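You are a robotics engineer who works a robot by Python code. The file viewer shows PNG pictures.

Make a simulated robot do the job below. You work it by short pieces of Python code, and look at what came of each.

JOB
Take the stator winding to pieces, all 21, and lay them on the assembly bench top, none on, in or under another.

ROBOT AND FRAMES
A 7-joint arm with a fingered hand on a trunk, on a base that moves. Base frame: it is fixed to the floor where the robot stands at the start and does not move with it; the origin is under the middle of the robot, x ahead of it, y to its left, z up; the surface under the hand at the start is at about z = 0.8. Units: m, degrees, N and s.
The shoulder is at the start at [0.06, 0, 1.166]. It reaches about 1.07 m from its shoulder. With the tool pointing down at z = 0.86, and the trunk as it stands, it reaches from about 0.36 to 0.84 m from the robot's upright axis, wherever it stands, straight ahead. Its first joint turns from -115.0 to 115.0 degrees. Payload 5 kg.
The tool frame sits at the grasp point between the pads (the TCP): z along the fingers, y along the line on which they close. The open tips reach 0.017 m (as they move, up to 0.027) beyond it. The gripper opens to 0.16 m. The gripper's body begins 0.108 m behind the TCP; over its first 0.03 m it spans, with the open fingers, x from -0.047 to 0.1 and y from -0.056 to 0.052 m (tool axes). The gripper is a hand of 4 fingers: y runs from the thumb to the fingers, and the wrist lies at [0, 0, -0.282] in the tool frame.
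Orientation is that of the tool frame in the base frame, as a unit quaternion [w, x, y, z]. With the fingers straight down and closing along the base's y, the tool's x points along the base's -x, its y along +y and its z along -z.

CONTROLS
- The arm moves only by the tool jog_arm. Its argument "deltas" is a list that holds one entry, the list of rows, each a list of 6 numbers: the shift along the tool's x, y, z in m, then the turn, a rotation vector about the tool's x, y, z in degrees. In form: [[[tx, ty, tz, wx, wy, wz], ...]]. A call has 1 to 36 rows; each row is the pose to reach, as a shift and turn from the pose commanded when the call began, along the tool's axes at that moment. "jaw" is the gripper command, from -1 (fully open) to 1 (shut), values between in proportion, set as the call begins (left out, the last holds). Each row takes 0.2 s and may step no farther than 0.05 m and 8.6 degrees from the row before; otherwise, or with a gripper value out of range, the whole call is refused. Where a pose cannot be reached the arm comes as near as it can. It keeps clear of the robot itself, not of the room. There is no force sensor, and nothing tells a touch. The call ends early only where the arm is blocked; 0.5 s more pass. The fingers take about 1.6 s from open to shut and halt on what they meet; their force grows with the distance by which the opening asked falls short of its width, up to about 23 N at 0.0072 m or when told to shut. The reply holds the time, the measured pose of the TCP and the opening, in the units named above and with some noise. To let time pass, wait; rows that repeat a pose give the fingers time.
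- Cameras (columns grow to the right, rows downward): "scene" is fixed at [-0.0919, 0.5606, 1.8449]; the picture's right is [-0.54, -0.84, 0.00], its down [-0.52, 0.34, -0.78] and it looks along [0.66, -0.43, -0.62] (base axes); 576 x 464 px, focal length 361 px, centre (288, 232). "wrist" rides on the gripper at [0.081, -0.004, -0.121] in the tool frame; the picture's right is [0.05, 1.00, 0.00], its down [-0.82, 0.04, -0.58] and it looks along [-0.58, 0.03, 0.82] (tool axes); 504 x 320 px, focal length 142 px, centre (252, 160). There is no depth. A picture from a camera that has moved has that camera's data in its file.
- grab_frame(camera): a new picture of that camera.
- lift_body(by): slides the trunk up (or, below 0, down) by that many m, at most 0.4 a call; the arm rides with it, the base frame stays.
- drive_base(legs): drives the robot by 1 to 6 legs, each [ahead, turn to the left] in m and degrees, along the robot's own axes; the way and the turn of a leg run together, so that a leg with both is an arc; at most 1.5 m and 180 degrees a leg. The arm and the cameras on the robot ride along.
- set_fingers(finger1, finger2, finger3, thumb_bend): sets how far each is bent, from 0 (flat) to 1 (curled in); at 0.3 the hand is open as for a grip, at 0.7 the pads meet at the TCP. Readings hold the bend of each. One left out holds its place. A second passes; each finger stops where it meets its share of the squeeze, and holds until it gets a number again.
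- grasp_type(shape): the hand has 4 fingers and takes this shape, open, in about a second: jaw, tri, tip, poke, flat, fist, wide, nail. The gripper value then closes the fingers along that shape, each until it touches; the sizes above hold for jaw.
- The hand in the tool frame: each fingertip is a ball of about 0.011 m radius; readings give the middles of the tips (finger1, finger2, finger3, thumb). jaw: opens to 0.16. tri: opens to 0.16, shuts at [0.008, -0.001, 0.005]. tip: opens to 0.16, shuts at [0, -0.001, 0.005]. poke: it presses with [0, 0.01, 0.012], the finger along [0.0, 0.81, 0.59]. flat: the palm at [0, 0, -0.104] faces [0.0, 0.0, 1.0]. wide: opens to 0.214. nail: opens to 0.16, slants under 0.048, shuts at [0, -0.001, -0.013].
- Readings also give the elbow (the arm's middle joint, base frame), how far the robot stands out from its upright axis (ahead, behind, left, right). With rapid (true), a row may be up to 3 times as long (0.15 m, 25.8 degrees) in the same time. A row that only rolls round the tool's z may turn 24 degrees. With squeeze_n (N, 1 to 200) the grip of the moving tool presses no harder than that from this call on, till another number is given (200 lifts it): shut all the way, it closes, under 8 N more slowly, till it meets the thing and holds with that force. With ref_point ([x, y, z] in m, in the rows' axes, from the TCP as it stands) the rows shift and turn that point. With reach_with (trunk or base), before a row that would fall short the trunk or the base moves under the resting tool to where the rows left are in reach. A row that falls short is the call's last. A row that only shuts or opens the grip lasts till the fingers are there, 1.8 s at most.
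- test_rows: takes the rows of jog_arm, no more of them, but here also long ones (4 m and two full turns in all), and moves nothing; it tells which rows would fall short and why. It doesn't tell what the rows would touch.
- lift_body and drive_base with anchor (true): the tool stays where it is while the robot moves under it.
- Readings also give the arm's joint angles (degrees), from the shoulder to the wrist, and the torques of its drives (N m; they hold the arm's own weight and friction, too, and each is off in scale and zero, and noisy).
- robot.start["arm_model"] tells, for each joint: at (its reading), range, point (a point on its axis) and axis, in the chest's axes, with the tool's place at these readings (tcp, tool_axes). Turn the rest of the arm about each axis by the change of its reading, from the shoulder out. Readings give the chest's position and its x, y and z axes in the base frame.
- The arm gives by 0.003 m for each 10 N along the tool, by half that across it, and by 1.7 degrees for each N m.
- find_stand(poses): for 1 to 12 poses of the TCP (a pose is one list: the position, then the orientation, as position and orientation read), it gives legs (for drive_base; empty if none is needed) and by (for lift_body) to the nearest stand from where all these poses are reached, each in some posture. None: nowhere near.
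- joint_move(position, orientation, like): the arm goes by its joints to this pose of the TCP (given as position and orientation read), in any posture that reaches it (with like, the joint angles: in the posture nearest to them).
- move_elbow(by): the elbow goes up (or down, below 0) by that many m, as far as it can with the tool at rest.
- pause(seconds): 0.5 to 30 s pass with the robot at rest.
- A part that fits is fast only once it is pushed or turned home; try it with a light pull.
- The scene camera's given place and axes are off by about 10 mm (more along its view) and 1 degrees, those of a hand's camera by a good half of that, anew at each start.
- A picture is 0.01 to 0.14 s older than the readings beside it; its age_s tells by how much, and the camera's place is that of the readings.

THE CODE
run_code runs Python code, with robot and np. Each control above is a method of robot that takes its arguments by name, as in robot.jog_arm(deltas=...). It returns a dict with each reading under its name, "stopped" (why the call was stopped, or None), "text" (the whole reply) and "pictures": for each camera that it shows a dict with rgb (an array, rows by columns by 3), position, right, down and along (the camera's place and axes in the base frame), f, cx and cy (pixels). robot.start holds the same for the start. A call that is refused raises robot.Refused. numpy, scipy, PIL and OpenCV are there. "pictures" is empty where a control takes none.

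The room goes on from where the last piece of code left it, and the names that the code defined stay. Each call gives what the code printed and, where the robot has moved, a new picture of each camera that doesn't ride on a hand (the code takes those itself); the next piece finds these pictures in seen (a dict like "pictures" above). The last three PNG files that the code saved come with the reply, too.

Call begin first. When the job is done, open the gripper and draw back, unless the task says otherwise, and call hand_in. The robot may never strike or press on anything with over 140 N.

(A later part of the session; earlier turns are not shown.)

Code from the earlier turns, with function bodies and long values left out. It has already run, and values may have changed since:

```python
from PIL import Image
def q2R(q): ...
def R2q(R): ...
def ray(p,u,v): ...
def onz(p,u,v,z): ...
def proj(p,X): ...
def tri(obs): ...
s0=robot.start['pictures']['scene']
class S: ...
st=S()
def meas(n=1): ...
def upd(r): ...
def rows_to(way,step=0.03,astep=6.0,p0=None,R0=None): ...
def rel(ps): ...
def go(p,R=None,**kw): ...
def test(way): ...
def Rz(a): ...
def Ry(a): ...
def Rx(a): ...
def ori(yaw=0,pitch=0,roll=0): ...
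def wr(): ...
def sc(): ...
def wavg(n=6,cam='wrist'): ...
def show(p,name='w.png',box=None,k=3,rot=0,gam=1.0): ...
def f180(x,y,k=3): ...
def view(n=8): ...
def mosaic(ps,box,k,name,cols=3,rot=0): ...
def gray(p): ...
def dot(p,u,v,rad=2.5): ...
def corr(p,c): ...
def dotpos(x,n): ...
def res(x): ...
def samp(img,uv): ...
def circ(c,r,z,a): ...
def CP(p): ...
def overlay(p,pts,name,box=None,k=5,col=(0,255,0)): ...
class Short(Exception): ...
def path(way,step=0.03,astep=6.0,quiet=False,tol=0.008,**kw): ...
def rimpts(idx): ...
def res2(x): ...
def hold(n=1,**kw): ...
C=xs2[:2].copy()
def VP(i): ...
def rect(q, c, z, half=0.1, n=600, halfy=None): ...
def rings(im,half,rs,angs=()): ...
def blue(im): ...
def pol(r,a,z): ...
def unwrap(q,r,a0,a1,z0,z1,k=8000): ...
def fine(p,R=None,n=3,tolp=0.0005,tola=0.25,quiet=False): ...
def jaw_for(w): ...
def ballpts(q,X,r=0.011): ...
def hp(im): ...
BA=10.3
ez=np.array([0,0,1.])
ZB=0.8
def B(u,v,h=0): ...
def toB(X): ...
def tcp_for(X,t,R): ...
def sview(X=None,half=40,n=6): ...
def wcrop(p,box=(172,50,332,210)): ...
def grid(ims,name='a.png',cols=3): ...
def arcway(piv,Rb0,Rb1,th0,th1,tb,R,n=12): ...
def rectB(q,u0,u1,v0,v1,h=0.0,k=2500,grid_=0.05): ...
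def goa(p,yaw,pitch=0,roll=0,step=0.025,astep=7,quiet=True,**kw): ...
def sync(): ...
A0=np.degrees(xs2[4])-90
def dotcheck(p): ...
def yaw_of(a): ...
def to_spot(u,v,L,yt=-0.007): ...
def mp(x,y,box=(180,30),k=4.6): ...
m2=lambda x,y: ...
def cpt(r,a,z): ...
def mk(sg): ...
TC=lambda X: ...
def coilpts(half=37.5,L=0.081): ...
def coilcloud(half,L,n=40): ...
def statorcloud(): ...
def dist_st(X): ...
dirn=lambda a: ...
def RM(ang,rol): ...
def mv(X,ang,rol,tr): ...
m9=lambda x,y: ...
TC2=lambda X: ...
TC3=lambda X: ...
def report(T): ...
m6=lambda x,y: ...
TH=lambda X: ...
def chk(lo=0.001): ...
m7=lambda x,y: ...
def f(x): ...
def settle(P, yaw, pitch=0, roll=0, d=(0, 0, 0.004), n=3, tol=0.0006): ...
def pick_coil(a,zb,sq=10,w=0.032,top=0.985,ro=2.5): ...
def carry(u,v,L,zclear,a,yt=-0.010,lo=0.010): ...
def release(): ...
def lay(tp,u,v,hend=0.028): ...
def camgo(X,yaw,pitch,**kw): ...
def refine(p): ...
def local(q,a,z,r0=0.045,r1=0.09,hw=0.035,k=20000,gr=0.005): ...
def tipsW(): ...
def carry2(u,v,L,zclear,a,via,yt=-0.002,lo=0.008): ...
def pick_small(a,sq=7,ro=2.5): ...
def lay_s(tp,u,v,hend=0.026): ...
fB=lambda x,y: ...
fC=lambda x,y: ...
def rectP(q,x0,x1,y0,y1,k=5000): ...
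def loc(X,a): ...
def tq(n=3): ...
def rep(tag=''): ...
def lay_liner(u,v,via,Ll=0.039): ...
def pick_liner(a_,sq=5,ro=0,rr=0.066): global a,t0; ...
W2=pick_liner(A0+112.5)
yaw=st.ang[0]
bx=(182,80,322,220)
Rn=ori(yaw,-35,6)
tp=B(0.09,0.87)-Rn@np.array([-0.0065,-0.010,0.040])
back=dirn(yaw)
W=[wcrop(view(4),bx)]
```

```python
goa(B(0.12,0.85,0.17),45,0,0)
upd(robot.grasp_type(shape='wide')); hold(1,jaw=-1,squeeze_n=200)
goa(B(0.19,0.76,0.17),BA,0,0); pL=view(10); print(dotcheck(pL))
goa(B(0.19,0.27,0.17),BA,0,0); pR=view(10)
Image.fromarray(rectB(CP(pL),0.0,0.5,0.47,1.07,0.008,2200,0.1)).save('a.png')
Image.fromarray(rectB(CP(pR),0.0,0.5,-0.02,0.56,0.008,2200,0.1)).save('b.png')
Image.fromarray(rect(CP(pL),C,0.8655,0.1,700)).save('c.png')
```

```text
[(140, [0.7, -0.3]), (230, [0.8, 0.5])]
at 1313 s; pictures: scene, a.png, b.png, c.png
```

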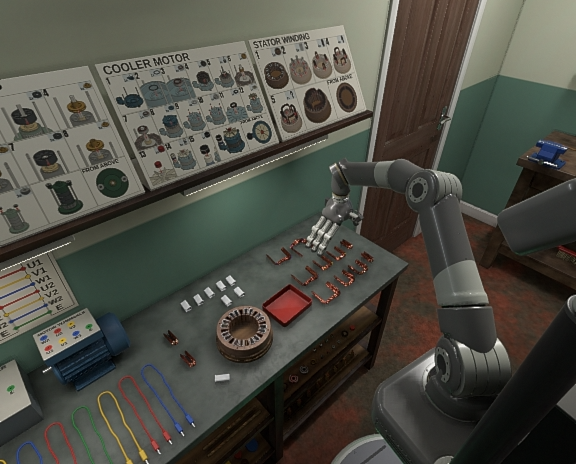

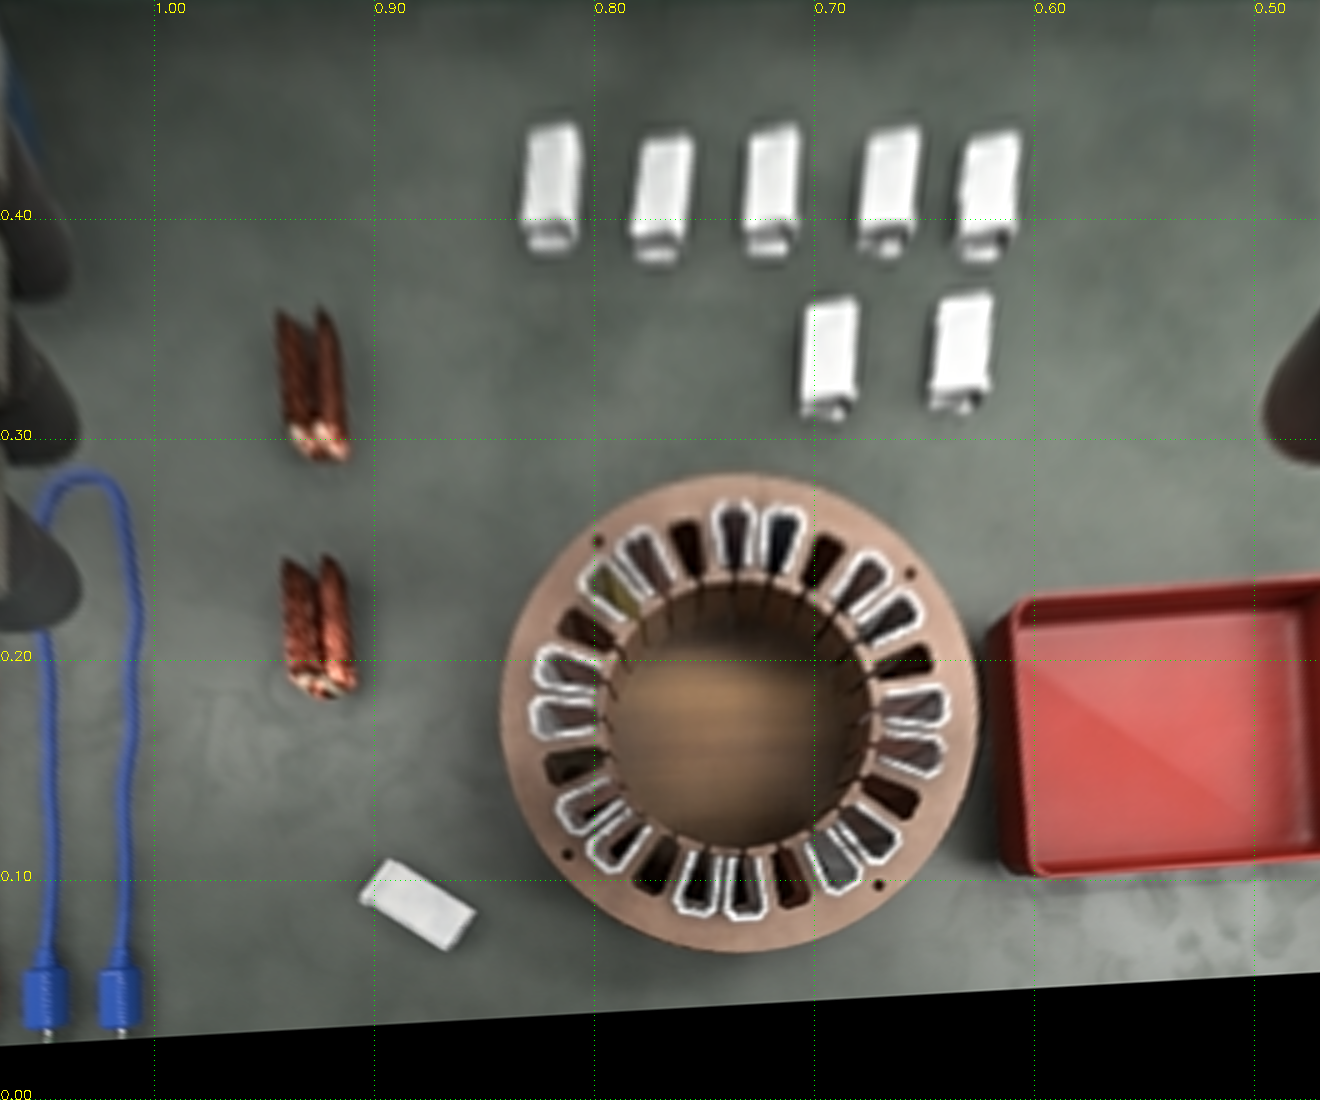

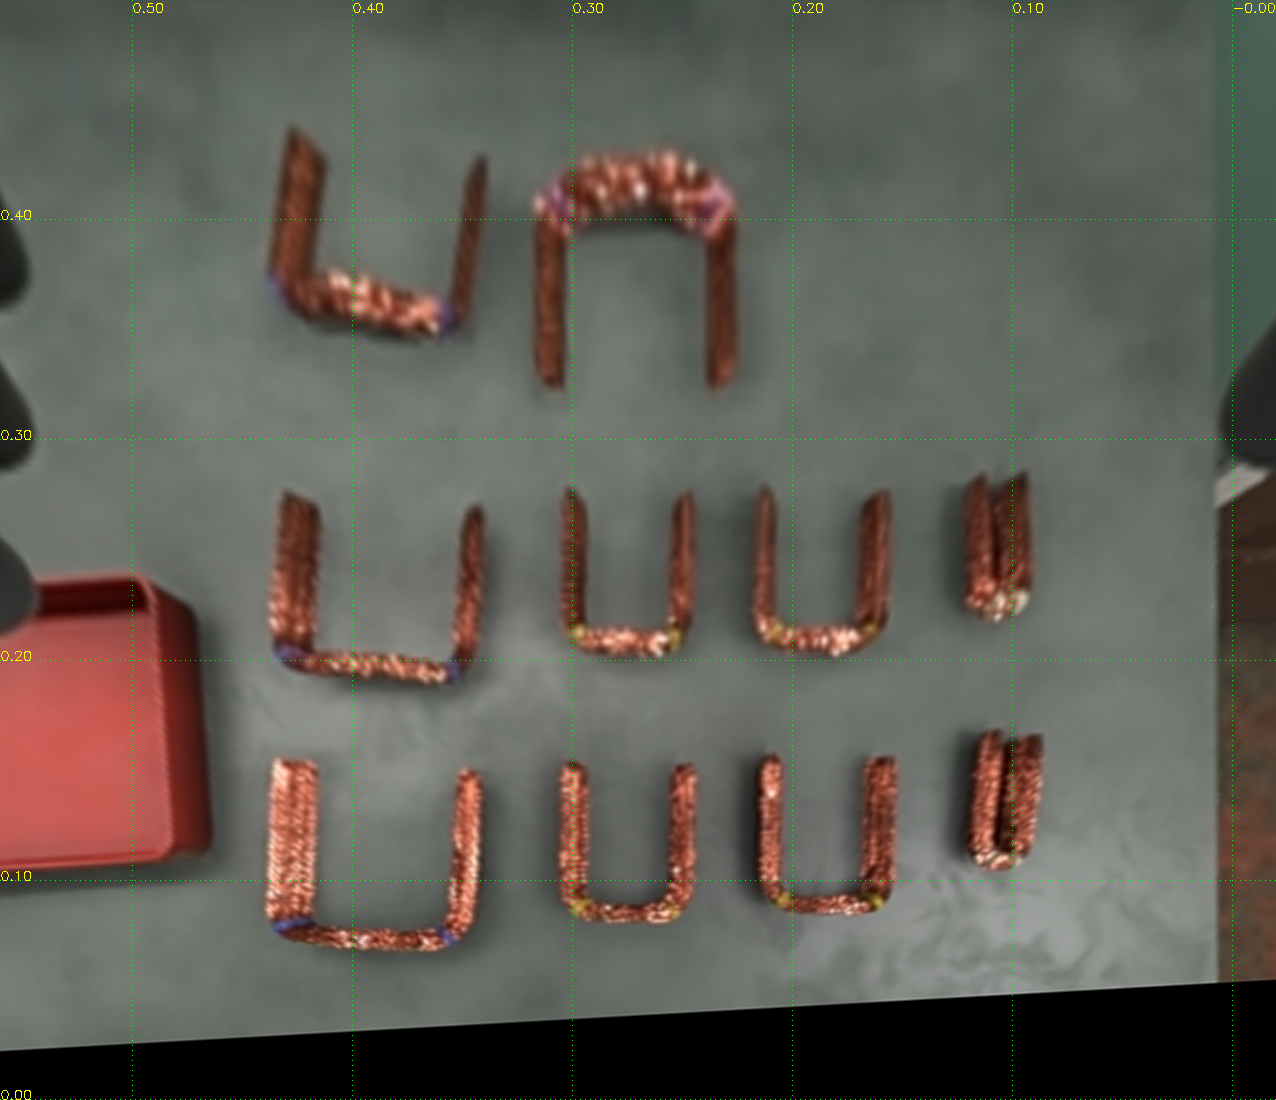

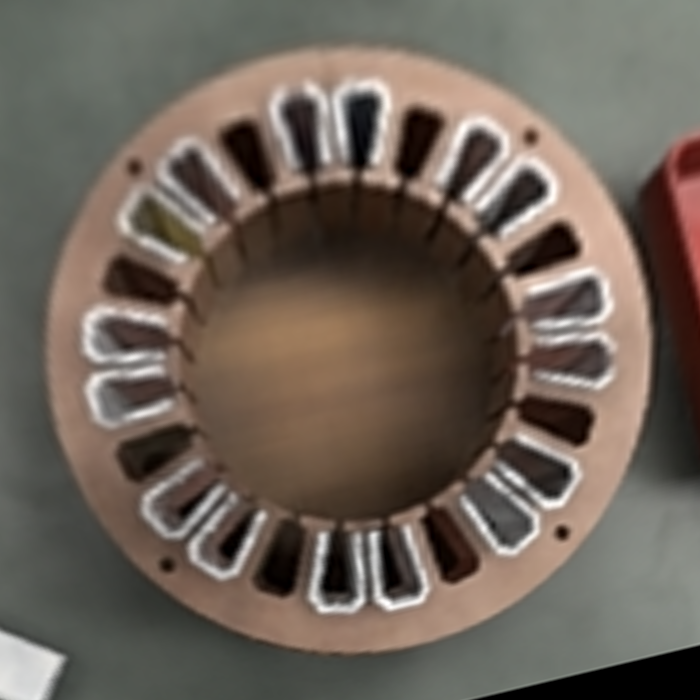

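```python
goa((0.5424,-0.0371,1.07),0,0,0); upd(robot.grasp_type(shape='jaw')); hold(1,jaw=-1); upd(robot.pause(seconds=3))
s1=wavg(6,'scene'); d=np.abs(s1['rgb'].astype(int)-s0['rgb'].astype(int)).max(2)
Image.fromarray(np.hstack([s1['rgb'],np.repeat(np.clip(d*3,0,255).astype(np.uint8)[...,None],3,2)])).resize((1728,696),Image.BICUBIC).save('a.png'); print(st.p,st.r['width'])
```

```text
[ 0.5403 -0.0371  1.0696] 0.1596
at 1319 s; pictures: scene, a.png
```

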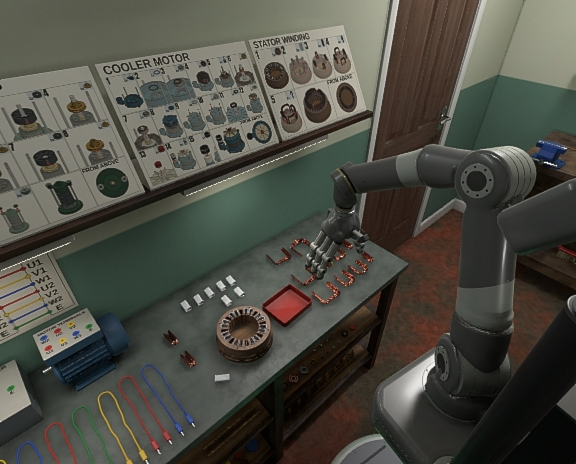

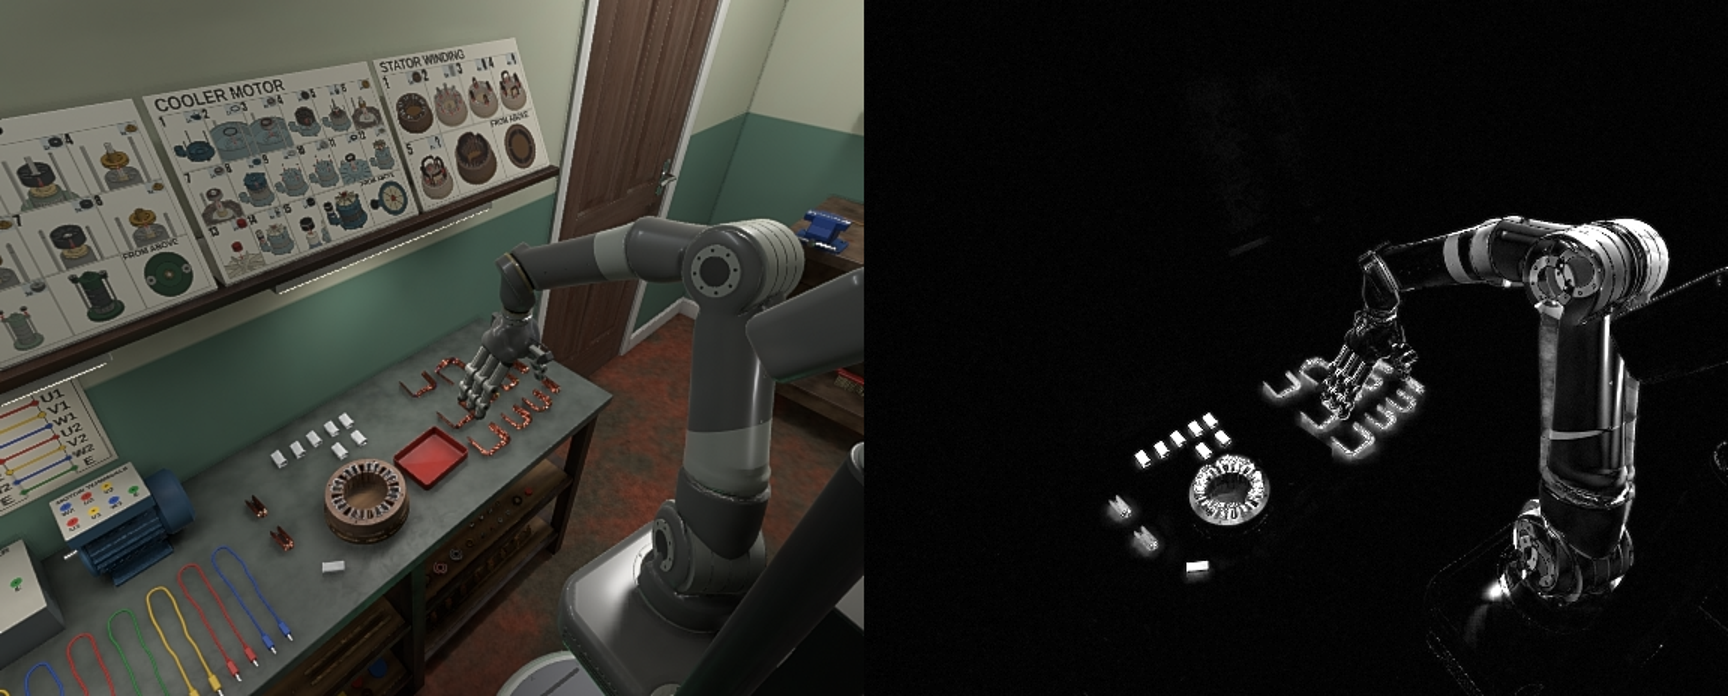

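Request:
hand_in()

```text
Handed in.
```

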